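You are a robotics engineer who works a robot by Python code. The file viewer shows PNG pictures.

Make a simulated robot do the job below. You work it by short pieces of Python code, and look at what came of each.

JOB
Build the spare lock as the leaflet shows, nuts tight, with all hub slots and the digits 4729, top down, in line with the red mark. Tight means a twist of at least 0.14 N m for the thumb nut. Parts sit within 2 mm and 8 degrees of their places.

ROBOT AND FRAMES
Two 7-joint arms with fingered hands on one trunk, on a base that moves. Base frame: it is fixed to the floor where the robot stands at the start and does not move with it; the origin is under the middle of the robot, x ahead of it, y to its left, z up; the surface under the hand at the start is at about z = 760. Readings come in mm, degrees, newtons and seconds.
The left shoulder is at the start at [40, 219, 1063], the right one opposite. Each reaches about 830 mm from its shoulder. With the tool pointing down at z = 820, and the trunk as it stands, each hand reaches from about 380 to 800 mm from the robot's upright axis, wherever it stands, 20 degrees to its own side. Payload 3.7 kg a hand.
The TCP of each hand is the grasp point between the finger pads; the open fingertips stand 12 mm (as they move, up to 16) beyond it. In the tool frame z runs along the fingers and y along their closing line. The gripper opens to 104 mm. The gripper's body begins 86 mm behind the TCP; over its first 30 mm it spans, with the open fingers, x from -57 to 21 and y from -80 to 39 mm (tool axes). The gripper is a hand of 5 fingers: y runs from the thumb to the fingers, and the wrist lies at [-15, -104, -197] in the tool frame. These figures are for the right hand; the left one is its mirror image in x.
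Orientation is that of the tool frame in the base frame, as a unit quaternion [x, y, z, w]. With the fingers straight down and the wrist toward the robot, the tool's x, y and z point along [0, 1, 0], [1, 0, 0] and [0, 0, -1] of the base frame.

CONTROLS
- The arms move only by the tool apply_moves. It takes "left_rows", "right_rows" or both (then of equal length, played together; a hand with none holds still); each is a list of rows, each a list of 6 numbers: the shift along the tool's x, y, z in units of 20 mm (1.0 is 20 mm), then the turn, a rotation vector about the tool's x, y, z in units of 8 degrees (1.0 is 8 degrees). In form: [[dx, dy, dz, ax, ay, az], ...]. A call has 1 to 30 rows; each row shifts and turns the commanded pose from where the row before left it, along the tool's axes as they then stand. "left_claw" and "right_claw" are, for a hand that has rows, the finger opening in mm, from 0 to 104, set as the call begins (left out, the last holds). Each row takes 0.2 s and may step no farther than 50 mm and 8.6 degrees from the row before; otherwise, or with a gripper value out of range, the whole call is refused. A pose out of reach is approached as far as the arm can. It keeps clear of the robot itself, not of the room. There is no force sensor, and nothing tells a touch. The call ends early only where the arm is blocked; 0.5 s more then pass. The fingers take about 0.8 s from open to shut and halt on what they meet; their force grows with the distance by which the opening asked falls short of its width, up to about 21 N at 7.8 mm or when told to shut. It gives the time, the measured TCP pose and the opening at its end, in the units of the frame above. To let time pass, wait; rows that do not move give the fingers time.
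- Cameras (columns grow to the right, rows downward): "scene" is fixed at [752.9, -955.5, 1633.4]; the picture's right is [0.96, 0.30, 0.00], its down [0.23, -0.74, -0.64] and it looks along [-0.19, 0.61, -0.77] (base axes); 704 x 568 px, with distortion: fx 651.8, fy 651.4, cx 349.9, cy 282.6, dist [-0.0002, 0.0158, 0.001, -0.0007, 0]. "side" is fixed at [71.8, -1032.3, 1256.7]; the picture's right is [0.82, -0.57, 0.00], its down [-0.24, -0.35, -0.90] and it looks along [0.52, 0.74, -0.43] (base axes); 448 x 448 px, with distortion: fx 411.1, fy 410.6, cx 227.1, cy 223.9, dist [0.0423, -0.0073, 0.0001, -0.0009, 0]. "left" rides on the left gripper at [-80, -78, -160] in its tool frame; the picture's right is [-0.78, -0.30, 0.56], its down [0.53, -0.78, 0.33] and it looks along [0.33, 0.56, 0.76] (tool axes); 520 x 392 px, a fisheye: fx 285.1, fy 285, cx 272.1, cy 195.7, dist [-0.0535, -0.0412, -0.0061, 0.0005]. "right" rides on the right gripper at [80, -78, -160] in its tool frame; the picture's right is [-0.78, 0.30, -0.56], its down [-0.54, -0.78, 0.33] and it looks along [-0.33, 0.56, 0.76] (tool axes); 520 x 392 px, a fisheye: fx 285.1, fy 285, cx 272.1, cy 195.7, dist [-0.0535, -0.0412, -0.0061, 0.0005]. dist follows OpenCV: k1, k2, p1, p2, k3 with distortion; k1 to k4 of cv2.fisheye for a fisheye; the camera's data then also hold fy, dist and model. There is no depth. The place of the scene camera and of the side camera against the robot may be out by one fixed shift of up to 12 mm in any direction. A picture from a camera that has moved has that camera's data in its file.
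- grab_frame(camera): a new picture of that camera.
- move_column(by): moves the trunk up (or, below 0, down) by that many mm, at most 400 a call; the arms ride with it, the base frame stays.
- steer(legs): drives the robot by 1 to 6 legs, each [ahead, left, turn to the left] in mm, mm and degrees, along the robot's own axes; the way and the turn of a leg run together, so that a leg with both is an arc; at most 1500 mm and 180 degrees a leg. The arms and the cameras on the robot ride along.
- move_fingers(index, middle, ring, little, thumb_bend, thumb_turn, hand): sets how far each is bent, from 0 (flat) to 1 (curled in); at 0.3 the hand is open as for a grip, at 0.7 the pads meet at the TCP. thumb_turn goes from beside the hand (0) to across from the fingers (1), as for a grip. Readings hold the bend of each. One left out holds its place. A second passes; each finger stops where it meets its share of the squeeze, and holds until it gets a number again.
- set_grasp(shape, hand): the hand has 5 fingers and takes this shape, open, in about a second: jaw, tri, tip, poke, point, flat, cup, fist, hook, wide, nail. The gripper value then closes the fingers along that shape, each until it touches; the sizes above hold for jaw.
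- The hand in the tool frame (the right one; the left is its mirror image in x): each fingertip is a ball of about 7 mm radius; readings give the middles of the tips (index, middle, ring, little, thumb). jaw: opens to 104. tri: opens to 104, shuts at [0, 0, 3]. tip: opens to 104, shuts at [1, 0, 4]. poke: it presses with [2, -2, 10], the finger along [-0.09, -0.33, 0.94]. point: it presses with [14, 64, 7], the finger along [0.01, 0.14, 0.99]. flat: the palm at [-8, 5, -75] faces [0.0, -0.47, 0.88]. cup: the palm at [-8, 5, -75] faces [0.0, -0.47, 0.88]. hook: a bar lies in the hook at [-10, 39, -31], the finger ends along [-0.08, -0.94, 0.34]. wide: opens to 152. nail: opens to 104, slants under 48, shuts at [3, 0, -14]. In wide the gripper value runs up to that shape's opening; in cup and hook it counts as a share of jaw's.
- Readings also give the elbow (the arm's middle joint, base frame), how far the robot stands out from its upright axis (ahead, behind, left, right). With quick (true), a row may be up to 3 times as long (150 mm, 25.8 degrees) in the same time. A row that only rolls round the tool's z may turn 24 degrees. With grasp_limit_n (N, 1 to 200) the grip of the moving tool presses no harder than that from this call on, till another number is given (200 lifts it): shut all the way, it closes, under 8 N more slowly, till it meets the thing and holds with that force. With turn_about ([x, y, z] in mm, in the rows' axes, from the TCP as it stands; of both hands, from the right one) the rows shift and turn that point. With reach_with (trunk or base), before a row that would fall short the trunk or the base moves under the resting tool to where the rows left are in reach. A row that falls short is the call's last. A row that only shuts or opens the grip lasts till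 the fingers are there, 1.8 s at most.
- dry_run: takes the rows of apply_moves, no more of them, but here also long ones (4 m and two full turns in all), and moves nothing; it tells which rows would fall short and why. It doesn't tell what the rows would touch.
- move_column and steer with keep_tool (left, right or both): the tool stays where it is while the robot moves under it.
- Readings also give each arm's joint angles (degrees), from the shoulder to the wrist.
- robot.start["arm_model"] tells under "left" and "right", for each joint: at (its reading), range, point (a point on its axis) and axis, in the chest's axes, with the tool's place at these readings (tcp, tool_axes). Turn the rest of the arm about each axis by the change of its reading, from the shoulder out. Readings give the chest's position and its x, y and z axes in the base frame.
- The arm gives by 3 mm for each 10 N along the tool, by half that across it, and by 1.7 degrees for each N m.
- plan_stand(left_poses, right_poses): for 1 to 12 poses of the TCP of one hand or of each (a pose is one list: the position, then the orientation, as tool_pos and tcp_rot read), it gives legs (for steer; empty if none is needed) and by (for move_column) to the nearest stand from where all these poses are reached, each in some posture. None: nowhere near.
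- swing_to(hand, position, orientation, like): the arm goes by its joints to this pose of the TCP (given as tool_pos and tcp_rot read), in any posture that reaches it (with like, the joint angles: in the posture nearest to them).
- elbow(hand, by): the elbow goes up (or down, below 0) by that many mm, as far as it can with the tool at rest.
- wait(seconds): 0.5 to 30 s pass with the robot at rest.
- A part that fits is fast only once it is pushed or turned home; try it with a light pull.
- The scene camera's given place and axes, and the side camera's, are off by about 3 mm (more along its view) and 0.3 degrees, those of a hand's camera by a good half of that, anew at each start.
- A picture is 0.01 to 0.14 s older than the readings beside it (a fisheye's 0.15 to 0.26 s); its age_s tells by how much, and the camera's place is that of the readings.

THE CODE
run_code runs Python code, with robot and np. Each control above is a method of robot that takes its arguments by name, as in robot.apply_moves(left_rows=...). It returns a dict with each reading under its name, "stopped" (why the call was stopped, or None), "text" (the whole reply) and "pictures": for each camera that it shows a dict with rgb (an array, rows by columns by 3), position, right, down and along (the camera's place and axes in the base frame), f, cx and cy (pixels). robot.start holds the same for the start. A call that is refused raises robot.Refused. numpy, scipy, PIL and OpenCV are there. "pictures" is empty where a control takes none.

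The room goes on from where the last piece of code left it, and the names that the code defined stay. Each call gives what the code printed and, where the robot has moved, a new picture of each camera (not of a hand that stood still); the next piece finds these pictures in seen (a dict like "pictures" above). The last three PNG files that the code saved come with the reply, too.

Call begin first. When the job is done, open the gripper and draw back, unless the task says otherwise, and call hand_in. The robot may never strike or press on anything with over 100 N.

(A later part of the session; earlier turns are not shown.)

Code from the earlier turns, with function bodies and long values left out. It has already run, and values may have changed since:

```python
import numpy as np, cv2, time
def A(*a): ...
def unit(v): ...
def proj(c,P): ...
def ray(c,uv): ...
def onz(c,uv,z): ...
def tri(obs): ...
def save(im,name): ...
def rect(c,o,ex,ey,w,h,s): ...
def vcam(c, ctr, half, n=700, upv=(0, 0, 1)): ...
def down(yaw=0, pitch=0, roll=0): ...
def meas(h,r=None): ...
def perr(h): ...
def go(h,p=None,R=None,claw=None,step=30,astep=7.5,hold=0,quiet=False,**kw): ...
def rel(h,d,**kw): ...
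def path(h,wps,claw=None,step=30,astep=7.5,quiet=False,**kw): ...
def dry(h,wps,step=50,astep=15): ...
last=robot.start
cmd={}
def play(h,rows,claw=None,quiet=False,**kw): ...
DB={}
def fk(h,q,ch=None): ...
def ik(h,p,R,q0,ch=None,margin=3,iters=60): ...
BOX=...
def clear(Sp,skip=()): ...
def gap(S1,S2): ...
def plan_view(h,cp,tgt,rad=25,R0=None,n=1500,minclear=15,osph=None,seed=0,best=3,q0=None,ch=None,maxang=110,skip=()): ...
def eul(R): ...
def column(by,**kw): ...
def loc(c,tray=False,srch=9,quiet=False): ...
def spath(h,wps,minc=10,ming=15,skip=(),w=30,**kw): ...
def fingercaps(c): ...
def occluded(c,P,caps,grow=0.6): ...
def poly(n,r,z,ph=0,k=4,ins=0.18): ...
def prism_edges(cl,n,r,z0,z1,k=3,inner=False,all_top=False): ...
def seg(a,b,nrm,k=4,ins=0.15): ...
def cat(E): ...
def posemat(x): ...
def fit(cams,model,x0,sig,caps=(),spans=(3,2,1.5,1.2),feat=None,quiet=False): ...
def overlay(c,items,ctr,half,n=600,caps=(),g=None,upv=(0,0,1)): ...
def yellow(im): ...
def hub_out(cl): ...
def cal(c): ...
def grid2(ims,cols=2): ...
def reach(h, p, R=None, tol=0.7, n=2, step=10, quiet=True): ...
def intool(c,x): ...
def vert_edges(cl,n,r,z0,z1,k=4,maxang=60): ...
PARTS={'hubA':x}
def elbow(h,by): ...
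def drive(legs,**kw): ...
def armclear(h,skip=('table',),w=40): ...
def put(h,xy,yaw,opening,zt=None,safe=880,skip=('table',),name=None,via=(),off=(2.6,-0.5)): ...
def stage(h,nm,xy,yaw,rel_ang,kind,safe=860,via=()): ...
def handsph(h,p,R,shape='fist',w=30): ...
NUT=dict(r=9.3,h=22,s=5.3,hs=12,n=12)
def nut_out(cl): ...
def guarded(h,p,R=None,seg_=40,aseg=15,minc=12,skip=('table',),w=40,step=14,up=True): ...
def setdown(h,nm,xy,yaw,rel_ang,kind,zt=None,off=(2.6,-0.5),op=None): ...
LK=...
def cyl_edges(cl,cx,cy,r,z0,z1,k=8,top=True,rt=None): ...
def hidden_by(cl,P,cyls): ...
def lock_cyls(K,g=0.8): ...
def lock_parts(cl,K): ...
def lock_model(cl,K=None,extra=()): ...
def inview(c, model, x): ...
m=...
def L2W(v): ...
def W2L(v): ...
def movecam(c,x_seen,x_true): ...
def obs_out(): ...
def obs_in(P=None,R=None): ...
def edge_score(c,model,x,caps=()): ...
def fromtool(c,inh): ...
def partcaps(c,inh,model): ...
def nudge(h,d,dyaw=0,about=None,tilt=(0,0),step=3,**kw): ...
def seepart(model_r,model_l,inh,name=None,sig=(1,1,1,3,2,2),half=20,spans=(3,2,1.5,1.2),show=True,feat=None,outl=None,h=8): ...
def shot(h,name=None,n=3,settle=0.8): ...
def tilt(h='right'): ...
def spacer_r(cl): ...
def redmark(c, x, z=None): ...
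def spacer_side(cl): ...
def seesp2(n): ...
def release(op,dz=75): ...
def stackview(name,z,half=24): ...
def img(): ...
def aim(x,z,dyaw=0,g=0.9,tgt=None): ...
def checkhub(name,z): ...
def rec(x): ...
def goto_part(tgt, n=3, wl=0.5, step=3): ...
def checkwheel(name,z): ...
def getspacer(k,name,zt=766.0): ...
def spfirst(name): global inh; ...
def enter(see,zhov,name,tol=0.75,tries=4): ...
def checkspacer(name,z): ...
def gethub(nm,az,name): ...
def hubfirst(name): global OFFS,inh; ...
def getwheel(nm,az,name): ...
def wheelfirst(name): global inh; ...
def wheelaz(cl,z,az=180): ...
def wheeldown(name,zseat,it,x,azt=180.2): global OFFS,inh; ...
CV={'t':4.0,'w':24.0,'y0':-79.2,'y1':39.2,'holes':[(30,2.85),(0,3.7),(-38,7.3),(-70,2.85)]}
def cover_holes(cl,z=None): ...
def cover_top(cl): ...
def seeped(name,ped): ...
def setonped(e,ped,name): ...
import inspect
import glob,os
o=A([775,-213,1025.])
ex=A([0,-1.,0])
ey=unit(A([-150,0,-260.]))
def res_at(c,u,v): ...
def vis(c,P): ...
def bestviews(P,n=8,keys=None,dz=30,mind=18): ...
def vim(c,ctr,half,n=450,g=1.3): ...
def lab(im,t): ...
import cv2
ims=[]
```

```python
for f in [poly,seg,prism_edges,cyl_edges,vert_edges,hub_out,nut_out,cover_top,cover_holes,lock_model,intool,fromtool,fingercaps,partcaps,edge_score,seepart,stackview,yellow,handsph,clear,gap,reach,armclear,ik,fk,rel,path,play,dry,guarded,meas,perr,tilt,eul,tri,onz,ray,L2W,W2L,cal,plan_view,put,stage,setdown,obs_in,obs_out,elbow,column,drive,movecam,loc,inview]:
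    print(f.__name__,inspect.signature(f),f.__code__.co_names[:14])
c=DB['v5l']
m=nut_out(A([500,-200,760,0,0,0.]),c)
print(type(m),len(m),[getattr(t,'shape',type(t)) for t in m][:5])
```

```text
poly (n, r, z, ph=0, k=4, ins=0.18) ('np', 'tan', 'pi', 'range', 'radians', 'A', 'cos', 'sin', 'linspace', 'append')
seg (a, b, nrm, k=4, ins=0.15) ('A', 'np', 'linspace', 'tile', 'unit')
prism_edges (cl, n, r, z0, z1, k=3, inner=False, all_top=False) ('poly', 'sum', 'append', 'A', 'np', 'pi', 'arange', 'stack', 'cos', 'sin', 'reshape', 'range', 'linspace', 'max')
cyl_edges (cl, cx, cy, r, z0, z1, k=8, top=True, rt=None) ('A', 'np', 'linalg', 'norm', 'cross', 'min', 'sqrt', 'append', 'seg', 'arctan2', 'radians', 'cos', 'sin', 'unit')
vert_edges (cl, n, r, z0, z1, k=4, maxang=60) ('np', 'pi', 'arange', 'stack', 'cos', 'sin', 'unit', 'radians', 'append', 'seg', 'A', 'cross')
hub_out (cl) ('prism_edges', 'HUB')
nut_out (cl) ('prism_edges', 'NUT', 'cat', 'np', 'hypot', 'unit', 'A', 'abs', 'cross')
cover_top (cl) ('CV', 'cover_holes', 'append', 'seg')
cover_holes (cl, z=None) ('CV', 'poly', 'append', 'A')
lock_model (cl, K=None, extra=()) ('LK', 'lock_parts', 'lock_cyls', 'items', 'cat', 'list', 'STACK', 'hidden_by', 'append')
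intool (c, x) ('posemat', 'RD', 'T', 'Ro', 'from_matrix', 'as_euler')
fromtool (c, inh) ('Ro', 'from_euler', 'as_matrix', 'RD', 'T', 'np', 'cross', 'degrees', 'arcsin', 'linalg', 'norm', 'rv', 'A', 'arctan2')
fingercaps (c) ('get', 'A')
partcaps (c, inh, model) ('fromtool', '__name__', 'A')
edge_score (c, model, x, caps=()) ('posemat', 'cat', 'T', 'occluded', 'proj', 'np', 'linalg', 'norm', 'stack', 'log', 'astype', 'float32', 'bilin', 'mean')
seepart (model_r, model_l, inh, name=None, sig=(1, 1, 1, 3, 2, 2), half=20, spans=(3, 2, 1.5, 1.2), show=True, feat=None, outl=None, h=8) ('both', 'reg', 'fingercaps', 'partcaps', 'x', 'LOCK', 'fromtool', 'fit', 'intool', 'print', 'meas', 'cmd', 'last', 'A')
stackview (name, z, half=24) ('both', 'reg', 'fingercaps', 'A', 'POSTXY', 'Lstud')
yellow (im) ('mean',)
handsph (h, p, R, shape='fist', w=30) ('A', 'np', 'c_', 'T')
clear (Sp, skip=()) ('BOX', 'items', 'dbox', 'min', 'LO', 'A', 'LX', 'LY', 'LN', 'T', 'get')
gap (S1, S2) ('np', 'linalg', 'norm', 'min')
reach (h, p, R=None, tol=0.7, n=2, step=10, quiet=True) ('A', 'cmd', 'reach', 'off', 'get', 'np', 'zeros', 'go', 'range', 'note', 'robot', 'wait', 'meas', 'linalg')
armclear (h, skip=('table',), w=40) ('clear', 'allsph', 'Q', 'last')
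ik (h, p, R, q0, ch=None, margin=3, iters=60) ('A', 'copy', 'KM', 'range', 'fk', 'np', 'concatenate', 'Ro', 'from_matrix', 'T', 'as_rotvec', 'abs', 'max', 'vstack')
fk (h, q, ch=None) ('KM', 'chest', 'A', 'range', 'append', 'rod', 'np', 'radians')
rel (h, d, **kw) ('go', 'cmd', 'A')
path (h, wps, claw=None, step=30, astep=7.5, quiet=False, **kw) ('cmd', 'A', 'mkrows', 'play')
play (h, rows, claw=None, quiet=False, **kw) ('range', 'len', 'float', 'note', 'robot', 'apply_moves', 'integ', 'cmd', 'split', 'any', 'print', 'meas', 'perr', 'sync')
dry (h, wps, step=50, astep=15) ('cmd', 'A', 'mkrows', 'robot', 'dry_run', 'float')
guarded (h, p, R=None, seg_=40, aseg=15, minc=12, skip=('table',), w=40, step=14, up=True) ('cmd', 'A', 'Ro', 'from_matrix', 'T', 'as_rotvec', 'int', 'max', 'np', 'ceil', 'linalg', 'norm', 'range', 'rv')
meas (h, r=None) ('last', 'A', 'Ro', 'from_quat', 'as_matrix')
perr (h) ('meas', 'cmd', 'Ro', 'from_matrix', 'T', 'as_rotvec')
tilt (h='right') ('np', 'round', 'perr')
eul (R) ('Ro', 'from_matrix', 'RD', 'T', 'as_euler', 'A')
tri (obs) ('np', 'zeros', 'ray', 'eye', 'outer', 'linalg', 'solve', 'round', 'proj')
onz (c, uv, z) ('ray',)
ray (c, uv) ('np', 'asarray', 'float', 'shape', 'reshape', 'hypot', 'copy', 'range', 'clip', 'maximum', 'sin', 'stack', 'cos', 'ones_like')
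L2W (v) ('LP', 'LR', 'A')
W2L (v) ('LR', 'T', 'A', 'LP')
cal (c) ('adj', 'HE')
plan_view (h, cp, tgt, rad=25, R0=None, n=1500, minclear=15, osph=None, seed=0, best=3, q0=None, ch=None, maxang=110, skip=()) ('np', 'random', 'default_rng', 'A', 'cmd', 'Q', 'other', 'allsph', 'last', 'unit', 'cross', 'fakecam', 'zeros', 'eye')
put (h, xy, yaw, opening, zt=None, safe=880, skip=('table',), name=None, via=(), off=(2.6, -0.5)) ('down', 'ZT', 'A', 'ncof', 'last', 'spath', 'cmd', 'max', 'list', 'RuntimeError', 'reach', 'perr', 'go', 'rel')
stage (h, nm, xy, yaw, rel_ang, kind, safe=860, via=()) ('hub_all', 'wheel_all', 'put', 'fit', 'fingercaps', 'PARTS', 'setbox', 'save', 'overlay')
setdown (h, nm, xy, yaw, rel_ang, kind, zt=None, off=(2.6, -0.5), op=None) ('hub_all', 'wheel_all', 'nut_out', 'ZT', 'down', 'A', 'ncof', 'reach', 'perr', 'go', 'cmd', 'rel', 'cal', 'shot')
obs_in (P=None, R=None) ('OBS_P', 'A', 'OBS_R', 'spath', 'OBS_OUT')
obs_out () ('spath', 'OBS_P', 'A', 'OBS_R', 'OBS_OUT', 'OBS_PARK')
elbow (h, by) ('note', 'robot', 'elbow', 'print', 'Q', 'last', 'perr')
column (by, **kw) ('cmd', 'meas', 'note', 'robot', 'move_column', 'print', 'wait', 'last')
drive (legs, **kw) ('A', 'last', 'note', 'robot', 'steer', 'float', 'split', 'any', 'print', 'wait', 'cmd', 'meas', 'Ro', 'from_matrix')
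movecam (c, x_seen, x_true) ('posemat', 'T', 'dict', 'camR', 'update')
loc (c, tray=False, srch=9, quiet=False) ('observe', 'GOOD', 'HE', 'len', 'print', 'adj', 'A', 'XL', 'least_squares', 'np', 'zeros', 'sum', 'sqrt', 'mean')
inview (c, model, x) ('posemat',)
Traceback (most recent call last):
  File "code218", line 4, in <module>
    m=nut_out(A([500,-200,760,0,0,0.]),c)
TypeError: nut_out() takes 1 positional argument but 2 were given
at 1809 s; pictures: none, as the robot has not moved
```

```python
cl=A([-100,20,60.])
m=nut_out(cl); print(type(m),len(m),type(m[0]),[getattr(t,'shape',type(t)) for t in m[0]] if isinstance(m[0],(tuple,list)) else m[0].shape)
print(seg([0,0,0],[0,0,10],[0,1,0],k=2))
e=cyl_edges(cl,0,0,5,0,20,k=2); print(type(e),len(e)); print(e[:3] if isinstance(e,list) else e)
e=prism_edges(cl,4,4,0,20,k=1); print(type(e),len(e)); print(e[:3] if isinstance(e,list) else e)
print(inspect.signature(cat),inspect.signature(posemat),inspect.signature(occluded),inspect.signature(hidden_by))
print(posemat(A([1,2,3,90,5,0.])))
print(LK, NUT, CV)
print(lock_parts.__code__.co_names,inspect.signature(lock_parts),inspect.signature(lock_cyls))
lp=lock_parts(cl,LK); print(lp.keys()); print(lock_cyls(LK))
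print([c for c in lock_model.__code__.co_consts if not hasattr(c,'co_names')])
print(fingercaps(DB['v5r']))
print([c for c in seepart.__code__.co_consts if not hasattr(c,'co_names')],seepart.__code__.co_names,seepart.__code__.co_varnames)
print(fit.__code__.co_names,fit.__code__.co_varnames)
```

```text
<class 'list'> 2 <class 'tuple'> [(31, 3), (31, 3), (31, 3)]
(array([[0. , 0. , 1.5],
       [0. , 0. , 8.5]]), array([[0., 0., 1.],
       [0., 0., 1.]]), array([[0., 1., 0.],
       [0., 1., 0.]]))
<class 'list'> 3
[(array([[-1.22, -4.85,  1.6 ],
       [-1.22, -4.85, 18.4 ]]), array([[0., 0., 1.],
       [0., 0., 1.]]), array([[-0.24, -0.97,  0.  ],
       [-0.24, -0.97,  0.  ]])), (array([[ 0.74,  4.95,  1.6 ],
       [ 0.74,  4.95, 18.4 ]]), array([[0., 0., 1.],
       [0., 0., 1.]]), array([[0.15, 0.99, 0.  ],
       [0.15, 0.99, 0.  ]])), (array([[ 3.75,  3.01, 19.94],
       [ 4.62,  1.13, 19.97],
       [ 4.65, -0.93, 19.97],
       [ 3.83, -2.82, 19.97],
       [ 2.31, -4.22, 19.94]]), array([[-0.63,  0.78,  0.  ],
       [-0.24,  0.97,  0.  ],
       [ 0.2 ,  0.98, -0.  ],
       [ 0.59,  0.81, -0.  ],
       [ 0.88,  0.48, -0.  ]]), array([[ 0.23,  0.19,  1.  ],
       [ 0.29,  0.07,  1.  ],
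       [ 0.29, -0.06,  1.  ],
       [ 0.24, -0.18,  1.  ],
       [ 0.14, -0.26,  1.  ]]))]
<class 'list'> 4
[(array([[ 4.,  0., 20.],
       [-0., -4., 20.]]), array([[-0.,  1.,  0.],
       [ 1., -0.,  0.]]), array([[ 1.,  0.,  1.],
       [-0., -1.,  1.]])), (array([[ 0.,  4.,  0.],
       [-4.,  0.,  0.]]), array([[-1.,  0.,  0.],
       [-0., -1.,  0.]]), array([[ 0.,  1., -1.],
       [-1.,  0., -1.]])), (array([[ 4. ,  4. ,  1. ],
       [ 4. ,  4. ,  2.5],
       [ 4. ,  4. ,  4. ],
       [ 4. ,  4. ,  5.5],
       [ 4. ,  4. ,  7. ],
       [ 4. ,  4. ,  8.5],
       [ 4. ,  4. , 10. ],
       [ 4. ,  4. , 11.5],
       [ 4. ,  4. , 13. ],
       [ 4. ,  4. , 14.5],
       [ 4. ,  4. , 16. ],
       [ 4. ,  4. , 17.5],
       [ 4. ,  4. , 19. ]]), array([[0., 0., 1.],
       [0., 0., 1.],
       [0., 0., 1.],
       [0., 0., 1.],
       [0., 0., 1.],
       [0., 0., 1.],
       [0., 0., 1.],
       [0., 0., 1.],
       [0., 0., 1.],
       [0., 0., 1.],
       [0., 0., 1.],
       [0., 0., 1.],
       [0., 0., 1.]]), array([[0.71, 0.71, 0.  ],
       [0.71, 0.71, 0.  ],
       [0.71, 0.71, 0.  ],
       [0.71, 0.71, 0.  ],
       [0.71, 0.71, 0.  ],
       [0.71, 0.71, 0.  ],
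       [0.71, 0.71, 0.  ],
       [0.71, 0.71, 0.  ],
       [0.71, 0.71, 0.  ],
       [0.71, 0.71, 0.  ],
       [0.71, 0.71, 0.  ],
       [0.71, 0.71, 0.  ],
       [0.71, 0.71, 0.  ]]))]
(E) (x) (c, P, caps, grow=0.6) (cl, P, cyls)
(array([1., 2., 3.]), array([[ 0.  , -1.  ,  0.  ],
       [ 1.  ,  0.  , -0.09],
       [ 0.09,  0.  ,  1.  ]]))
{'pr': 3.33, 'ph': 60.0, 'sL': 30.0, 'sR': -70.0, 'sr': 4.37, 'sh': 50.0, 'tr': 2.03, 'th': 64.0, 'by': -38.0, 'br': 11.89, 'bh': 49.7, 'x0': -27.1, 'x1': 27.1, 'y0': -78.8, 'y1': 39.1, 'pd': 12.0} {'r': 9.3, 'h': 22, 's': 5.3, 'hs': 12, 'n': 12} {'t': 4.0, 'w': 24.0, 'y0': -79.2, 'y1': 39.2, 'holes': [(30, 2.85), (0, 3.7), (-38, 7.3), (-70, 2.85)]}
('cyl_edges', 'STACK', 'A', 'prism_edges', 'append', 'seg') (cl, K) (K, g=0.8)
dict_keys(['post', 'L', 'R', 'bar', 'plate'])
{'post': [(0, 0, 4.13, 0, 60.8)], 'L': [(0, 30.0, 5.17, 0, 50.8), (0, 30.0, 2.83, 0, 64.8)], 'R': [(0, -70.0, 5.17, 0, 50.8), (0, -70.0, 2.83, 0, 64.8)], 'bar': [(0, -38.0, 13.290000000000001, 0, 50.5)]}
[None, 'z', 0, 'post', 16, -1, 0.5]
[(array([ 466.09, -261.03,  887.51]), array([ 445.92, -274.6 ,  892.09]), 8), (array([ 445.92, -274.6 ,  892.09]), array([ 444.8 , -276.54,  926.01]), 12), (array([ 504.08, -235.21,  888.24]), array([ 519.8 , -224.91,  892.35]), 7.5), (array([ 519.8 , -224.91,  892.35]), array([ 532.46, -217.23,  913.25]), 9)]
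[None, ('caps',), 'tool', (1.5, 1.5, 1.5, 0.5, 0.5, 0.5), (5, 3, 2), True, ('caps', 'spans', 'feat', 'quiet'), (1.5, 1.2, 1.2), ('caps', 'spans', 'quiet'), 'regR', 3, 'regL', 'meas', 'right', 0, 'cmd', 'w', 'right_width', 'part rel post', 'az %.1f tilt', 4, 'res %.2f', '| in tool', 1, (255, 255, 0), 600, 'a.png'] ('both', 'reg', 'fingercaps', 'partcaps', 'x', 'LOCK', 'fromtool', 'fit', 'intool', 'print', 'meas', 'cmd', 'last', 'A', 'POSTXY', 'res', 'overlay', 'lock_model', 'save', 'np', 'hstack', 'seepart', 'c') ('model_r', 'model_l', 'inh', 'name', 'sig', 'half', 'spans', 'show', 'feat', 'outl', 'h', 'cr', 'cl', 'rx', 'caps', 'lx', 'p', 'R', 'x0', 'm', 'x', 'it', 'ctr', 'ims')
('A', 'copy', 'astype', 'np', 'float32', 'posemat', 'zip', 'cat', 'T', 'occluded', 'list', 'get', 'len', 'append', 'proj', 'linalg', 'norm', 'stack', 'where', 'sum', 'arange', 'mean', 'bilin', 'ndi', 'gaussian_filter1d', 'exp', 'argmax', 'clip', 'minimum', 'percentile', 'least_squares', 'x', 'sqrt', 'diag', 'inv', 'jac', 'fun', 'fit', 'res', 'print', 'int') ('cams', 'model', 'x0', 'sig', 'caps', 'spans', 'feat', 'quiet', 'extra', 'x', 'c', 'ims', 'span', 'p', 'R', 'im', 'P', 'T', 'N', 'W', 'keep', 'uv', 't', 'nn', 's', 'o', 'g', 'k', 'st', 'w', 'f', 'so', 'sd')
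at 1809 s; pictures: none, as the robot has not moved
```

```python
def box_edges(cl,lo,hi,dens=3.0,crease=False,skip=(),ins=0.12,zr=None):
    lo=A(lo);hi=A(hi);out=[]
    I=np.eye(3)
    for ax in range(3):
        a,b=[k for k in range(3) if k!=ax]
        for sa in (-1,1):
            for sb in (-1,1):
                if (a,sa) in skip or (b,sb) in skip: continue
                p=np.zeros(3);p[a]=hi[a] if sa>0 else lo[a];p[b]=hi[b] if sb>0 else lo[b]
                p0=p.copy();p0[ax]=lo[ax];p1=p.copy();p1[ax]=hi[ax]
                if zr is not None:
                    if ax==2:
                        p0[2]=max(p0[2],zr[0]);p1[2]=min(p1[2],zr[1])
                        if p1[2]-p0[2]<2: continue
                    elif not(zr[0]<=p0[2]<=zr[1]): continue
                m=(p0+p1)/2
                va=sa*(cl-m)[a]>0; vb=sb*(cl-m)[b]>0
                if (va!=vb) or (crease and va and vb):
                    k=max(2,int(np.linalg.norm(p1-p0)/dens))
                    out.append(seg(p0,p1,I[a]*sa+I[b]*sb,k=k,ins=ins if k>2 else 0.3))
    return out
def arc(cx,cy,r,z,angs,nz):
    a=np.radians(A(angs));P=np.stack([cx+r*np.cos(a),cy+r*np.sin(a),z+0*a],1)
    T=np.stack([-np.sin(a),np.cos(a),0*a],1);N=np.stack([np.cos(a),np.sin(a),nz+0*a],1)
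    return (P,T,N)
def keepmask(E,f):
    out=[]
    for P,T,N in E:
        m=f(P)
        if m.any(): out.append((P[m],T[m],N[m]))
    return out
def raybox(cl,P,lo,hi,g=0.4):
    lo=A(lo)-g;hi=A(hi)+g;d=cl-P;d=d/np.linalg.norm(d,axis=1)[:,None];d[np.abs(d)<1e-9]=1e-9
    t0=(lo-P)/d;t1=(hi-P)/d
    tn=np.minimum(t0,t1).max(1);tf=np.maximum(t0,t1).min(1)
    return (tf>np.maximum(tn,0)+0.05)
SPN={'r':6.5,'h':55.,'a':3.9,'H':73.,'kw':1.75,'kr':9.,'k0':2.,'k1':49.}
def spindle_m(cl,S=None,zr=(-1,99)):
    S=S or SPN
    cyl=cyl_edges(cl,0,0,S['r'],0,S['h'],k=14,top=False)
    a0=np.degrees(np.arctan2(cl[1],cl[0]))
    if cl[2]>0: cyl.append(arc(0,0,S['r'],0,a0+np.linspace(-65,65,7),-1))
    else: cyl.append(arc(0,0,S['r'],0,a0+180+np.linspace(-65,65,7),-1))
    if cl[2]>S['h']: cyl.append(arc(0,0,S['r'],S['h'],a0+180+np.linspace(-85,85,11),1))
    else: cyl.append(arc(0,0,S['r'],S['h'],a0+np.linspace(-80,80,11),1))
    klo,khi=[S['r']-1,-S['kw'],S['k0']],[S['kr'],S['kw'],S['k1']]
    slo,shi=[-S['a'],-S['a'],S['h']],[S['a'],S['a'],S['H']]
    def outcyl(P,g=0.5):
        d=cl-P;d2=d[:,:2]/np.linalg.norm(d[:,:2],axis=1)[:,None]
        return np.abs(P[:,0]*d2[:,1]-P[:,1]*d2[:,0])>S['r']+g
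    def linebox(P,lo,hi): return raybox(cl,P+ (P-cl)/np.linalg.norm(P-cl,axis=1)[:,None]*30,lo,hi)
    cyl=keepmask(cyl,lambda P:~linebox(P,klo,khi)&~linebox(P,slo,shi))
    key=keepmask(box_edges(cl,klo,khi,dens=4,skip=[(0,-1)]),outcyl)
    sq=box_edges(cl,slo,shi,dens=2.5,skip=[(2,-1)])
    def notovercyl(P):
        d=P-cl;t=(S['h']-P[:,2])/np.where(np.abs(d[:,2])<1e-6,1e-6,d[:,2]);Q=P+d*t[:,None]
        return ~((t>0)&(np.hypot(Q[:,0],Q[:,1])<S['r']+0.5))
    sq=keepmask(sq,notovercyl)
    return keepmask(cyl+key+sq,lambda P:(P[:,2]>=zr[0])&(P[:,2]<=zr[1]))
B=bestviews([525,27.5,797],7,mind=14)
print([(k,round(d)) for d,k,u in B])
xs=A([525,27.5,760,197,0,0.]);ims=[]
for d,k,u in B[:8]:
    c=cal(DB[k]) if False else DB[k]
    x1=fit([c],spindle_m,xs,(2,2,0.3,3,0.3,0.3),feat=yellow,spans=(5,3,2,1.5))
    ims.append(lab(overlay(c,[(spindle_m,x1)],xs[:3]+[0,0,36],45,450),k))
save(grid2(ims,4),'a.png')
```

```text
[('hA4', 131), ('w43', 135), ('h43', 143), ('hC0', 145), ('st_n1', 174), ('pB', 203), ('wC61', 219)]
fit [524.75  31.72 760.11 196.44  -0.01  -0.12] sd [0.13 0.29 0.29 1.62 0.26 0.17] res 0.61 n [42]
fit [523.79  26.55 760.01 193.15   0.09   0.32] sd [0.17 0.39 0.3  2.64 0.29 0.22] res 0.58 n [18]
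fit [525.72  27.8  760.03 196.77   0.17   0.19] sd [0.41 0.32 0.29 2.68 0.24 0.25] res 0.36 n [22]
fit [524.4   29.65 760.09 197.79  -0.05  -0.1 ] sd [0.27 0.17 0.29 2.16 0.18 0.23] res 0.58 n [46]
fit [525.67  27.88 760.04 194.25   0.18  -0.33] sd [0.15 0.11 0.3  1.28 0.17 0.23] res 0.41 n [49]
fit [524.71  27.35 760.02 196.27   0.2    0.05] sd [0.52 0.19 0.29 2.67 0.24 0.28] res 0.51 n [29]
fit [521.21  32.09 759.99 193.79  -0.06  -0.05] sd [0.14 0.39 0.28 2.09 0.28 0.16] res 0.56 n [57]
at 1809 s; pictures: a.png
```

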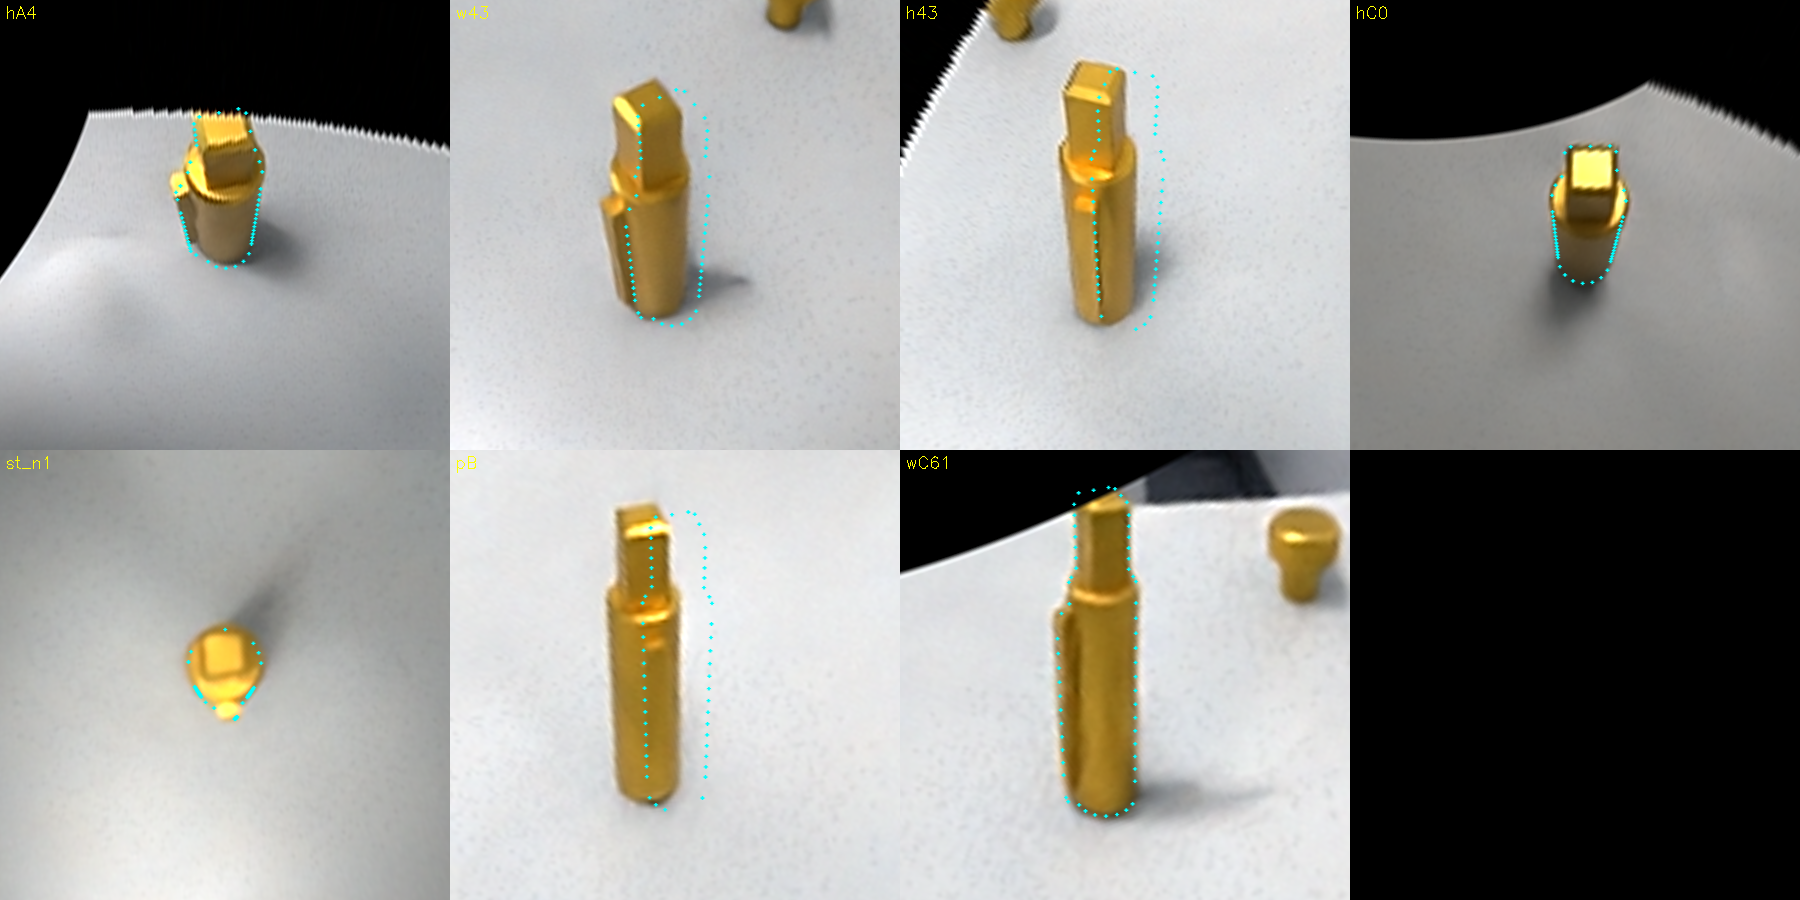

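```python
keys=['w43','h43','hC0','pB','wC61','st_n1','hA4']
C={k:cal(DB[k]) for k in keys}
SPN.update(kr=9.8,k0=5.,k1=49.)
X={}
for k in keys:
    X[k]=fit([C[k]],spindle_m,xs,(2,2,0.3,3,0.3,0.3),feat=yellow,spans=(8,5,3,2,1.5))
def tune(P,names,model,cams,X,sig,feat=None,steps=(0.6,0.3,0.15),caps=None):
    def score():
        return np.mean([edge_score(cams[k],model,X[k]) for k in cams])
    for st in steps:
        for nme in names:
            v0=P[nme];sc=[]
            cand=v0+st*np.arange(-2,3)*(3 if nme in('k0','k1','h','H','L') else 1)
            for v in cand:
                P[nme]=v;sc.append(score())
            P[nme]=cand[int(np.argmax(sc))]
        for k in cams: X[k]=fit([cams[k]],model,X[k],sig,feat=feat,spans=(2,1.5),quiet=True)
        print({k:round(float(v),2) for k,v in P.items()},score())
ims=[lab(overlay(C[k],[(spindle_m,X[k])],xs[:3]+[0,0,36],45,450),k) for k in keys]
save(grid2(ims,4),'a.png')
```

```text
fit [525.46  28.86 759.86 195.79  -0.24  -0.02] sd [0.12 0.18 0.28 1.36 0.23 0.14] res 0.57 n [48]
fit [524.59  27.59 759.9  199.46   0.28  -0.19] sd [0.32 0.24 0.27 1.5  0.18 0.23] res 0.54 n [53]
fit [524.12  29.79 760.05 197.92   0.06   0.01] sd [0.27 0.16 0.29 2.17 0.18 0.22] res 0.56 n [46]
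fit [525.5   28.45 759.79 192.67   0.08  -0.28] sd [0.43 0.12 0.28 1.8  0.15 0.27] res 0.49 n [55]
fit [526.03  30.53 759.84 194.96   0.08  -0.11] sd [0.15 0.39 0.28 2.18 0.28 0.17] res 0.71 n [55]
fit [525.21  27.54 760.07 188.55   0.02  -0.18] sd [0.15 0.11 0.3  1.3  0.17 0.22] res 0.46 n [50]
fit [524.22  29.13 759.99 198.33   0.02  -0.5 ] sd [0.11 0.23 0.29 1.38 0.26 0.15] res 0.58 n [47]
at 1809 s; pictures: a.png
```

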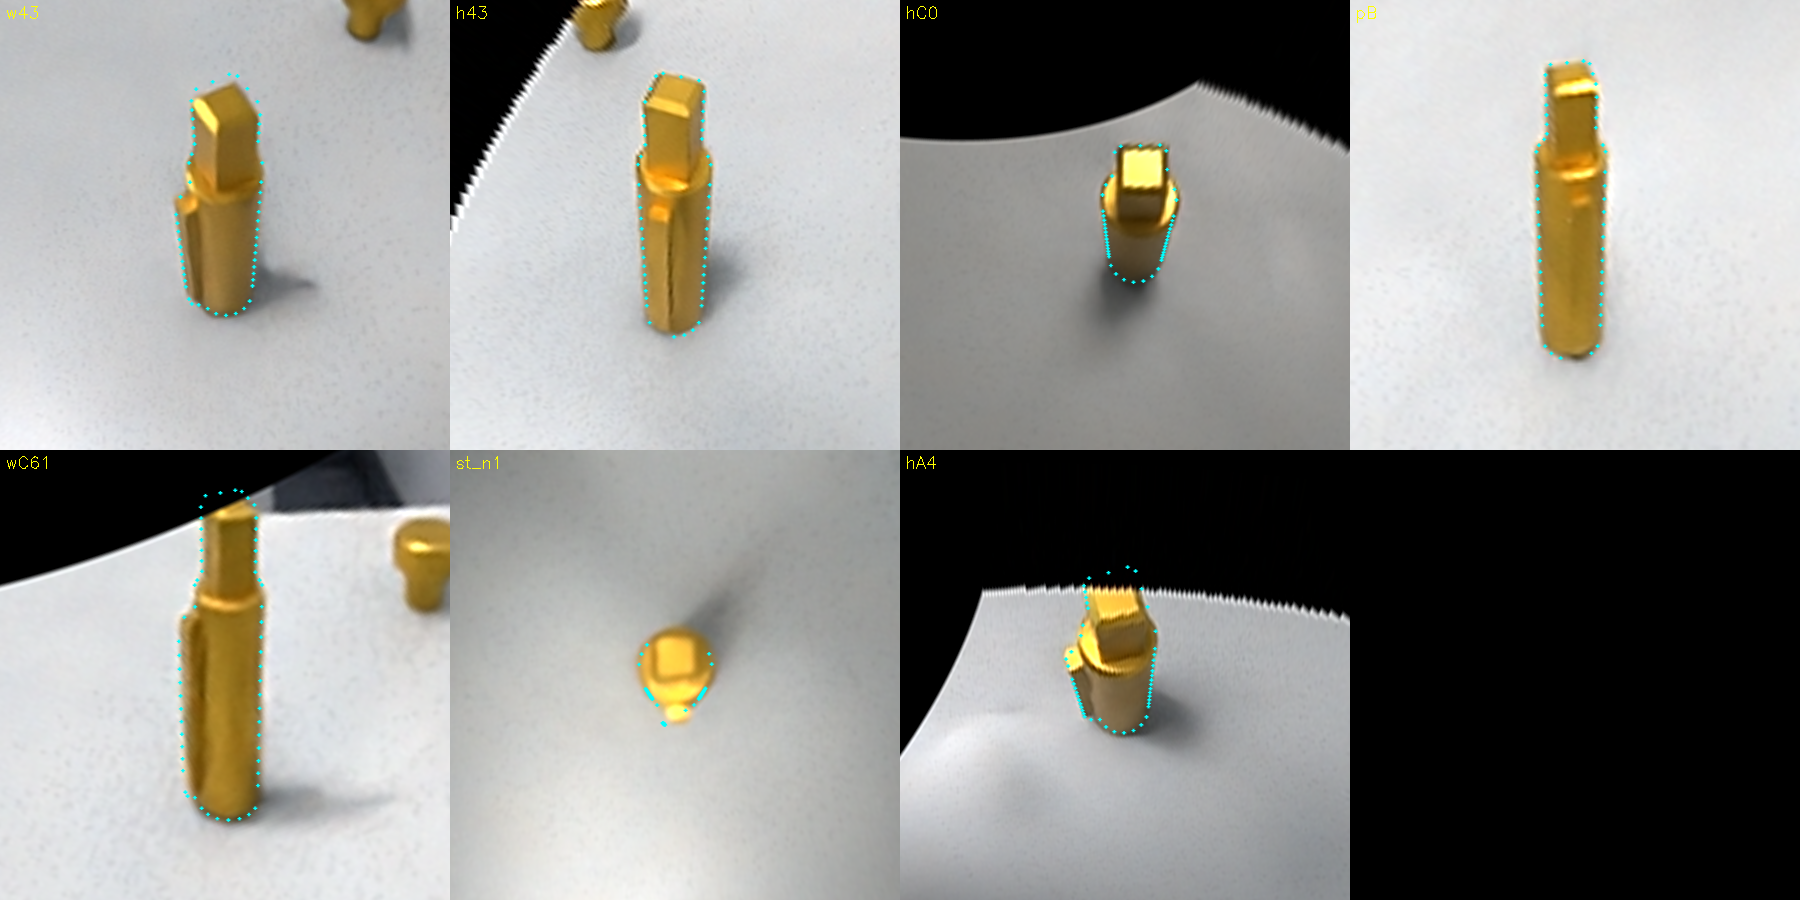

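```python
SPN.update(r=6.6)
xs=A([525.2,28.5,760,197,0,0.])
def seeR(model,x0,sig,name,feat=None,spans=(5,3,2,1.5),half=45,ctr=None,h='right',show=True,caps=None,quiet=False):
    c=cal(shot(h,name))
    cp=fingercaps(c) if caps is None else caps
    x=fit([c],model,x0,sig,caps=cp,feat=feat,spans=spans,quiet=quiet)
    it=intool(c,x)
    if not quiet: print('  in tool',it[0],it[1],'meas',meas(h)[0],'w',last[h+'_width'])
    if show:
        p,Rm=posemat(x); ct=p+Rm@A(ctr if ctr is not None else [0,0,0])
        save(overlay(c,[(model,x)],ct,half,600,caps=cp),'a.png')
    return x,it,c
go('right',cmd['right'][0]*[1,1,0]+[0,0,900],down(36),quiet=True)
obs_out()
R=down(17.3)
p=A([xs[0],xs[1],850])-R@A([3,-1.3,0])
ok=spath('right',[(A([p[0],p[1],900]),R),(p,R)],w=16,skip=('table','pin'),minc=8)
go('right',claw=15,hold=3,quiet=True)
xs,it,c=seeR(spindle_m,xs,(3,3,0.3,4,0.1,0.1),'sp0',feat=yellow,ctr=[0,0,45],spans=(8,5,3,2,1.5))
```

```text
clear 62 lock, gap 118; every row is in reach
right at [527.1  25.2 851.5] err [-0.23 -0.82  1.5 ] [-0.12  0.23 -0.21] w 29.9 t 1816.6
fit [524.82  28.1  759.92 191.34  -0.01  -0.02] sd [0.24 0.15 0.3  1.41 0.09 0.1 ] res 0.67 n [51]
  in tool [ 2.04 -1.64 92.  ] [174.25  -0.21   0.05] meas [527.1  25.2 851.5] w 15.7
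at 1819 s; pictures: scene, right, left, side, a.png
```

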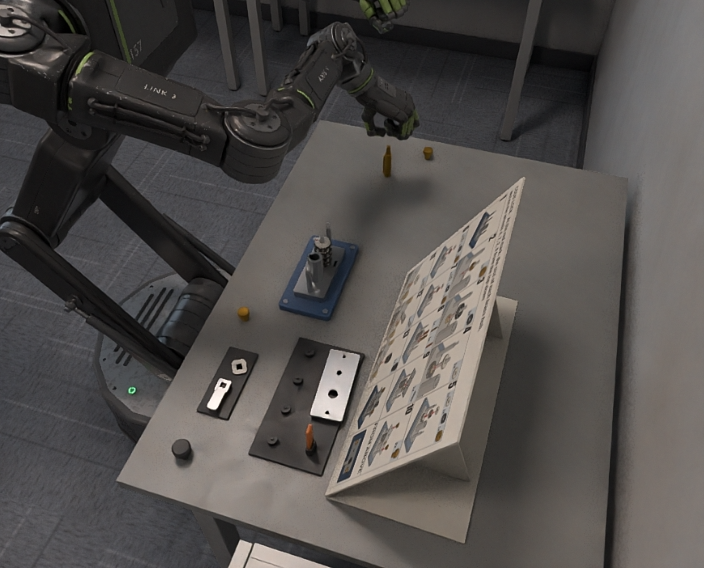

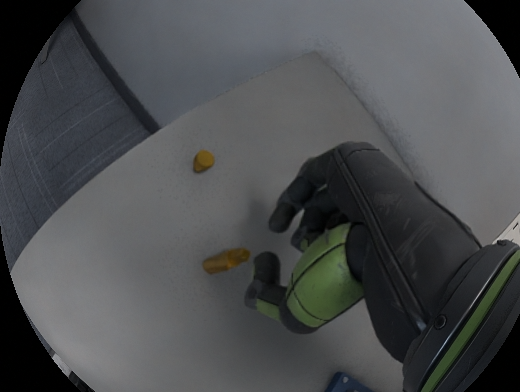

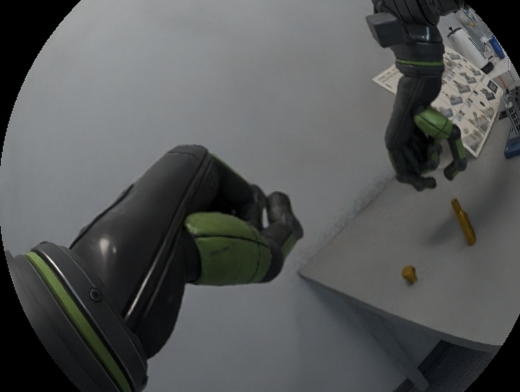

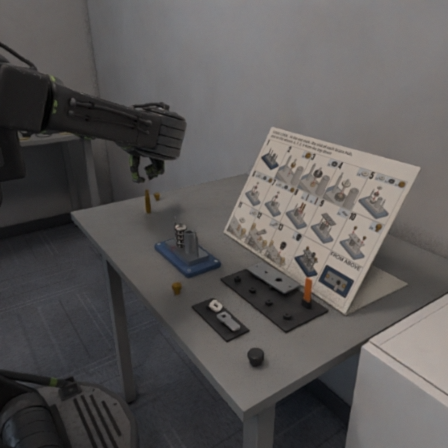

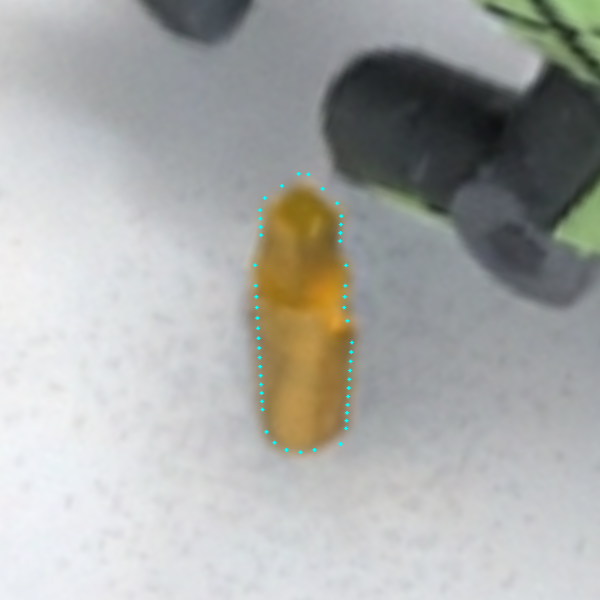

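```python
cams={k:C[k] for k in ['w43','h43','pB']}; cams['sp0']=c; X2={k:X[k] for k in ['w43','h43','pB']}; X2['sp0']=xs
tune(SPN,['r','H','a','kr','h','k1','k0'],spindle_m,cams,X2,(1,1,0.3,2,0.2,0.2),feat=yellow,steps=(0.3,0.15))
print(X2)
def tomiss(it,off,h='right',zpt=0):
    Rm=cmd[h][1]; d=it[0]-A([off[0],off[1],it[0][2]]); return Rm@d
xs[3]=197
nudge('right',tomiss(it,(3,-1.3))*[1,1,0]+[0,0,-19],step=6)
xs,it,c=seeR(spindle_m,xs,(2,2,0.3,1.5,0.1,0.1),'sp1',feat=yellow,ctr=[0,0,45])
```

```text
{'r': 6.6, 'h': 55.0, 'a': 3.9, 'H': 71.2, 'kw': 1.75, 'kr': 9.8, 'k0': 6.8, 'k1': 49.0} 0.7588208
{'r': 6.75, 'h': 54.1, 'a': 3.9, 'H': 71.2, 'kw': 1.75, 'kr': 9.65, 'k0': 6.8, 'k1': 49.45} 0.7744507
{'w43': array([525.4 ,  29.22, 759.1 , 193.9 ,  -0.01,  -0.12]), 'h43': array([525.53,  28.23, 760.16, 199.12,   0.13,  -0.07]), 'pB': array([526.5 ,  28.53, 759.73, 190.7 ,   0.14,  -0.2 ]), 'sp0': array([524.62,  28.04, 759.69, 190.14,  -0.23,  -0.31])}
fit [524.79  27.56 759.74 195.1    0.    -0.08] sd [0.22 0.14 0.29 1.1  0.09 0.1 ] res 0.54 n [45]
  in tool [ 2.16 -0.75 72.1 ] [177.94  -0.33   0.07] meas [525.9  25.7 831.5] w 15.7
at 1821 s; pictures: scene, right, side, a.png
```

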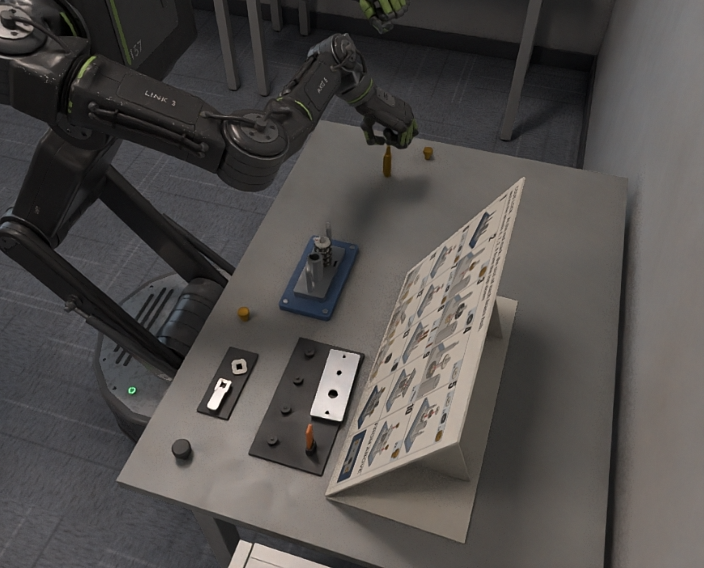

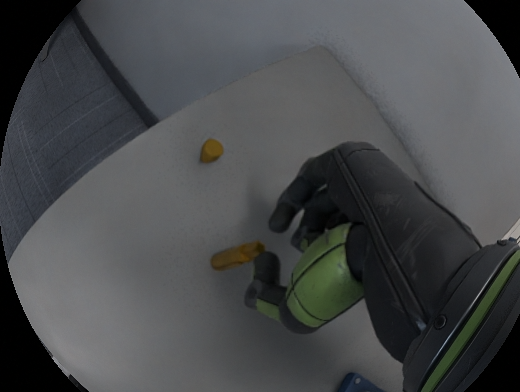

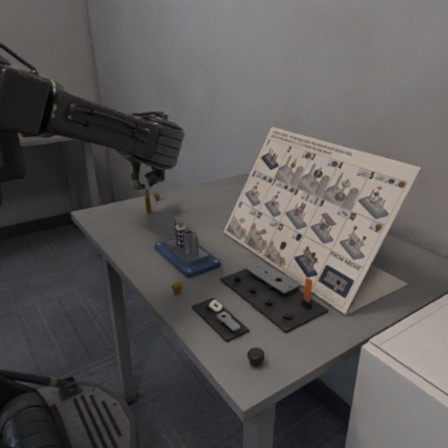

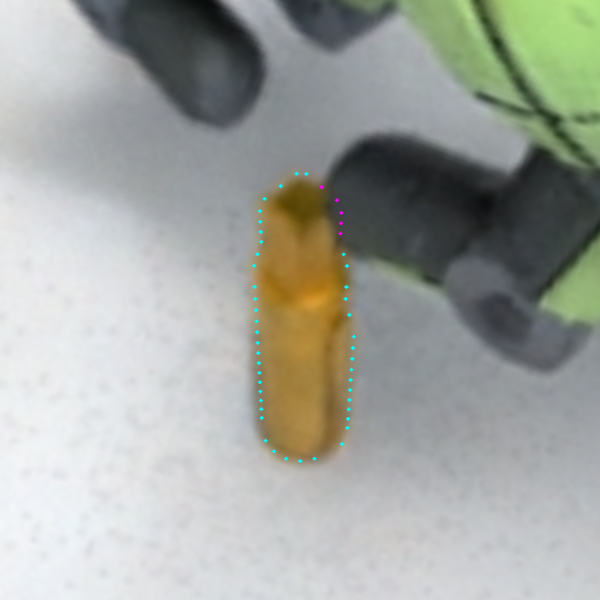

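```python
nudge('right',tomiss(it,(3,-1.3))*[1,1,0]+[0,0,-19],-1,step=4)
xs,it,c=seeR(spindle_m,xs,(2,2,0.3,1.5,0.1,0.1),'sp2',feat=yellow,ctr=[0,0,45])
print(last['right_tips'] if 'right_tips' in last else [k for k in last.keys()])
```

```text
fit [525.64  27.86 759.59 193.93   0.04  -0.14] sd [0.21 0.13 0.29 0.99 0.09 0.1 ] res 0.54 n [44]
  in tool [ 3.47 -1.57 53.52] [177.81  -0.53   0.17] meas [528.9  25.  812.5] w 15.7
['stopped', 'text', 'clock', 'left_tool_pos', 'left_tcp_rot', 'left_width', 'left_shape', 'left_bend', 'left_fingertips', 'left_joint angles', 'left_elbow', 'right_tool_pos', 'right_tcp_rot', 'right_width', 'right_shape', 'right_bend', 'right_fingertips', 'right_joint angles', 'right_elbow', 'trunk travel left (down, up)', 'robot x, y, heading', 'stands out', 'chest position', 'chest axes', 'pictures']
at 1823 s; pictures: scene, right, side, a.png
```

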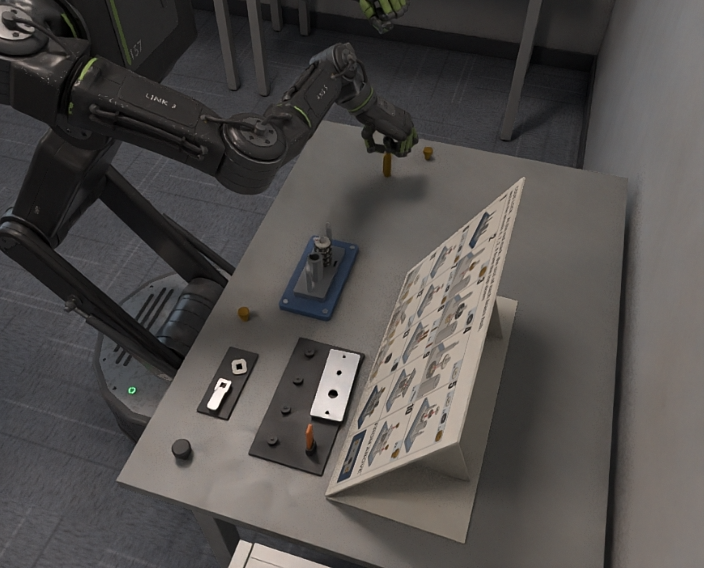

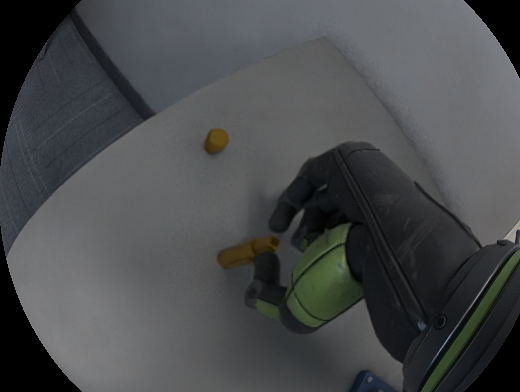

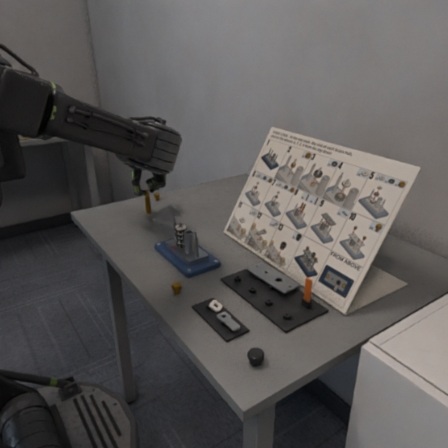

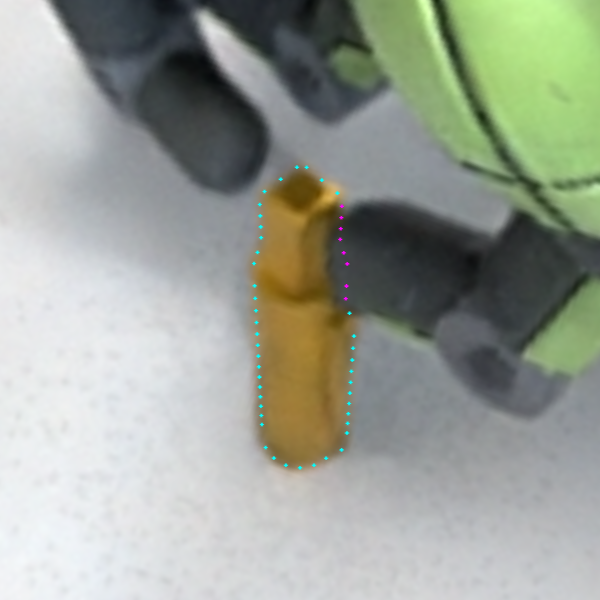

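```python
print(last['right_fingertips'])
go('right',claw=7,hold=3,quiet=True,grasp_limit_n=6)
print(last['right_width'],A(last['right_fingertips']).reshape(-1,3)[[0,4]])
go('right',claw=0,hold=4,quiet=True,grasp_limit_n=6)
print(last['right_width'],A(last['right_fingertips']).reshape(-1,3)[[0,4]])
xs,it,c=seeR(spindle_m,xs,(1.5,1.5,0.3,2,1,1),'sp3',feat=yellow,ctr=[0,0,45])
```

```text
[[3.7, 14.6, -13.9], [-8.3, -4.2, -46.9], [-25.1, -6.6, -55.0], [-35.5, -7.3, -61.8], [1.3, -14.4, -15.3]]
8.2 [[  4.4  10.4 -15. ]
 [  3.3 -11.2 -15.5]]
4.7 [[  4.3   9.9 -13.5]
 [  3.5 -10.2 -16.3]]
fit [521.83  26.94 759.6  195.49  -1.93   2.64] sd [0.25 0.18 0.3  1.14 0.22 0.3 ] res 0.49 n [40]
  in tool [ 2.62 -3.8  53.33] [179.43   2.63  -0.9 ] meas [526.5  24.5 812.9] w 4.7
at 1828 s; pictures: scene, right, side, a.png
```

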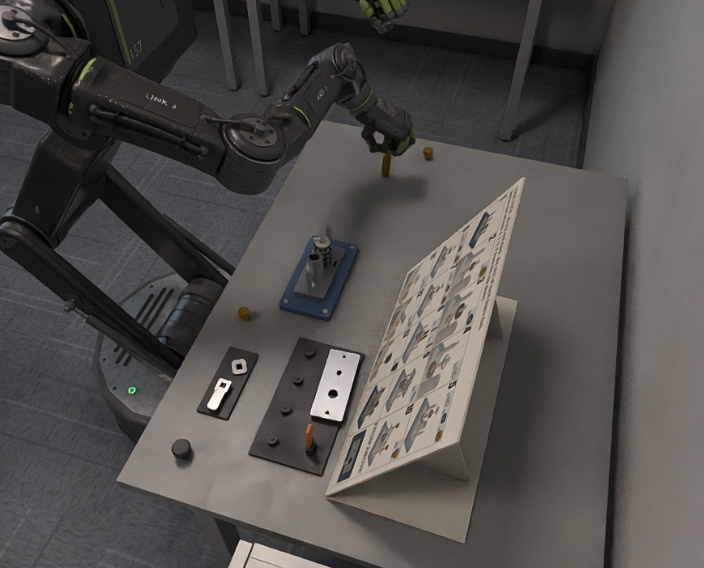

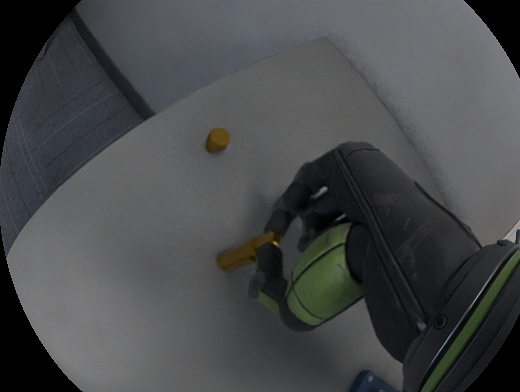

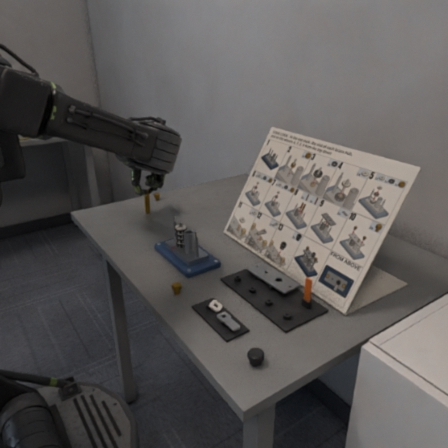

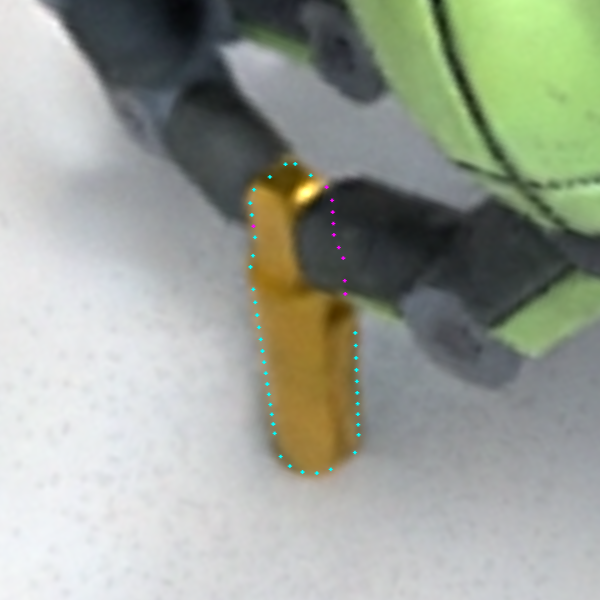

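```python
BOX.pop('pin')
inh=it
rel('right',(0,0,25),step=5,quiet=True)
c=cal(shot('right','sp4'))
x,it,c=seeR(spindle_m,fromtool(c,inh),(1.,1.,0.5,2,1,1),'sp4',feat=yellow,ctr=[0,0,45])
robot.wait(seconds=2)
x,it,c=seeR(spindle_m,x,(1.,1.,0.5,2,1,1),'sp5',feat=yellow,ctr=[0,0,45])
inh=it
```

```text
fit [523.5   26.74 783.16 195.94  -1.68   2.98] sd [0.27 0.18 0.48 1.16 0.21 0.3 ] res 0.44 n [41]
  in tool [ 3.41 -3.88 53.41] [179.86   2.9   -0.58] meas [528.6  24.8 835.9] w 4.1
fit [523.51  26.78 783.11 196.46  -1.55   3.14] sd [0.27 0.18 0.48 1.16 0.22 0.3 ] res 0.44 n [40]
  in tool [ 3.45 -3.86 53.46] [-179.62    3.02   -0.41] meas [528.6  24.8 835.9] w 4.1
at 1833 s; pictures: scene, right, side, a.png
```

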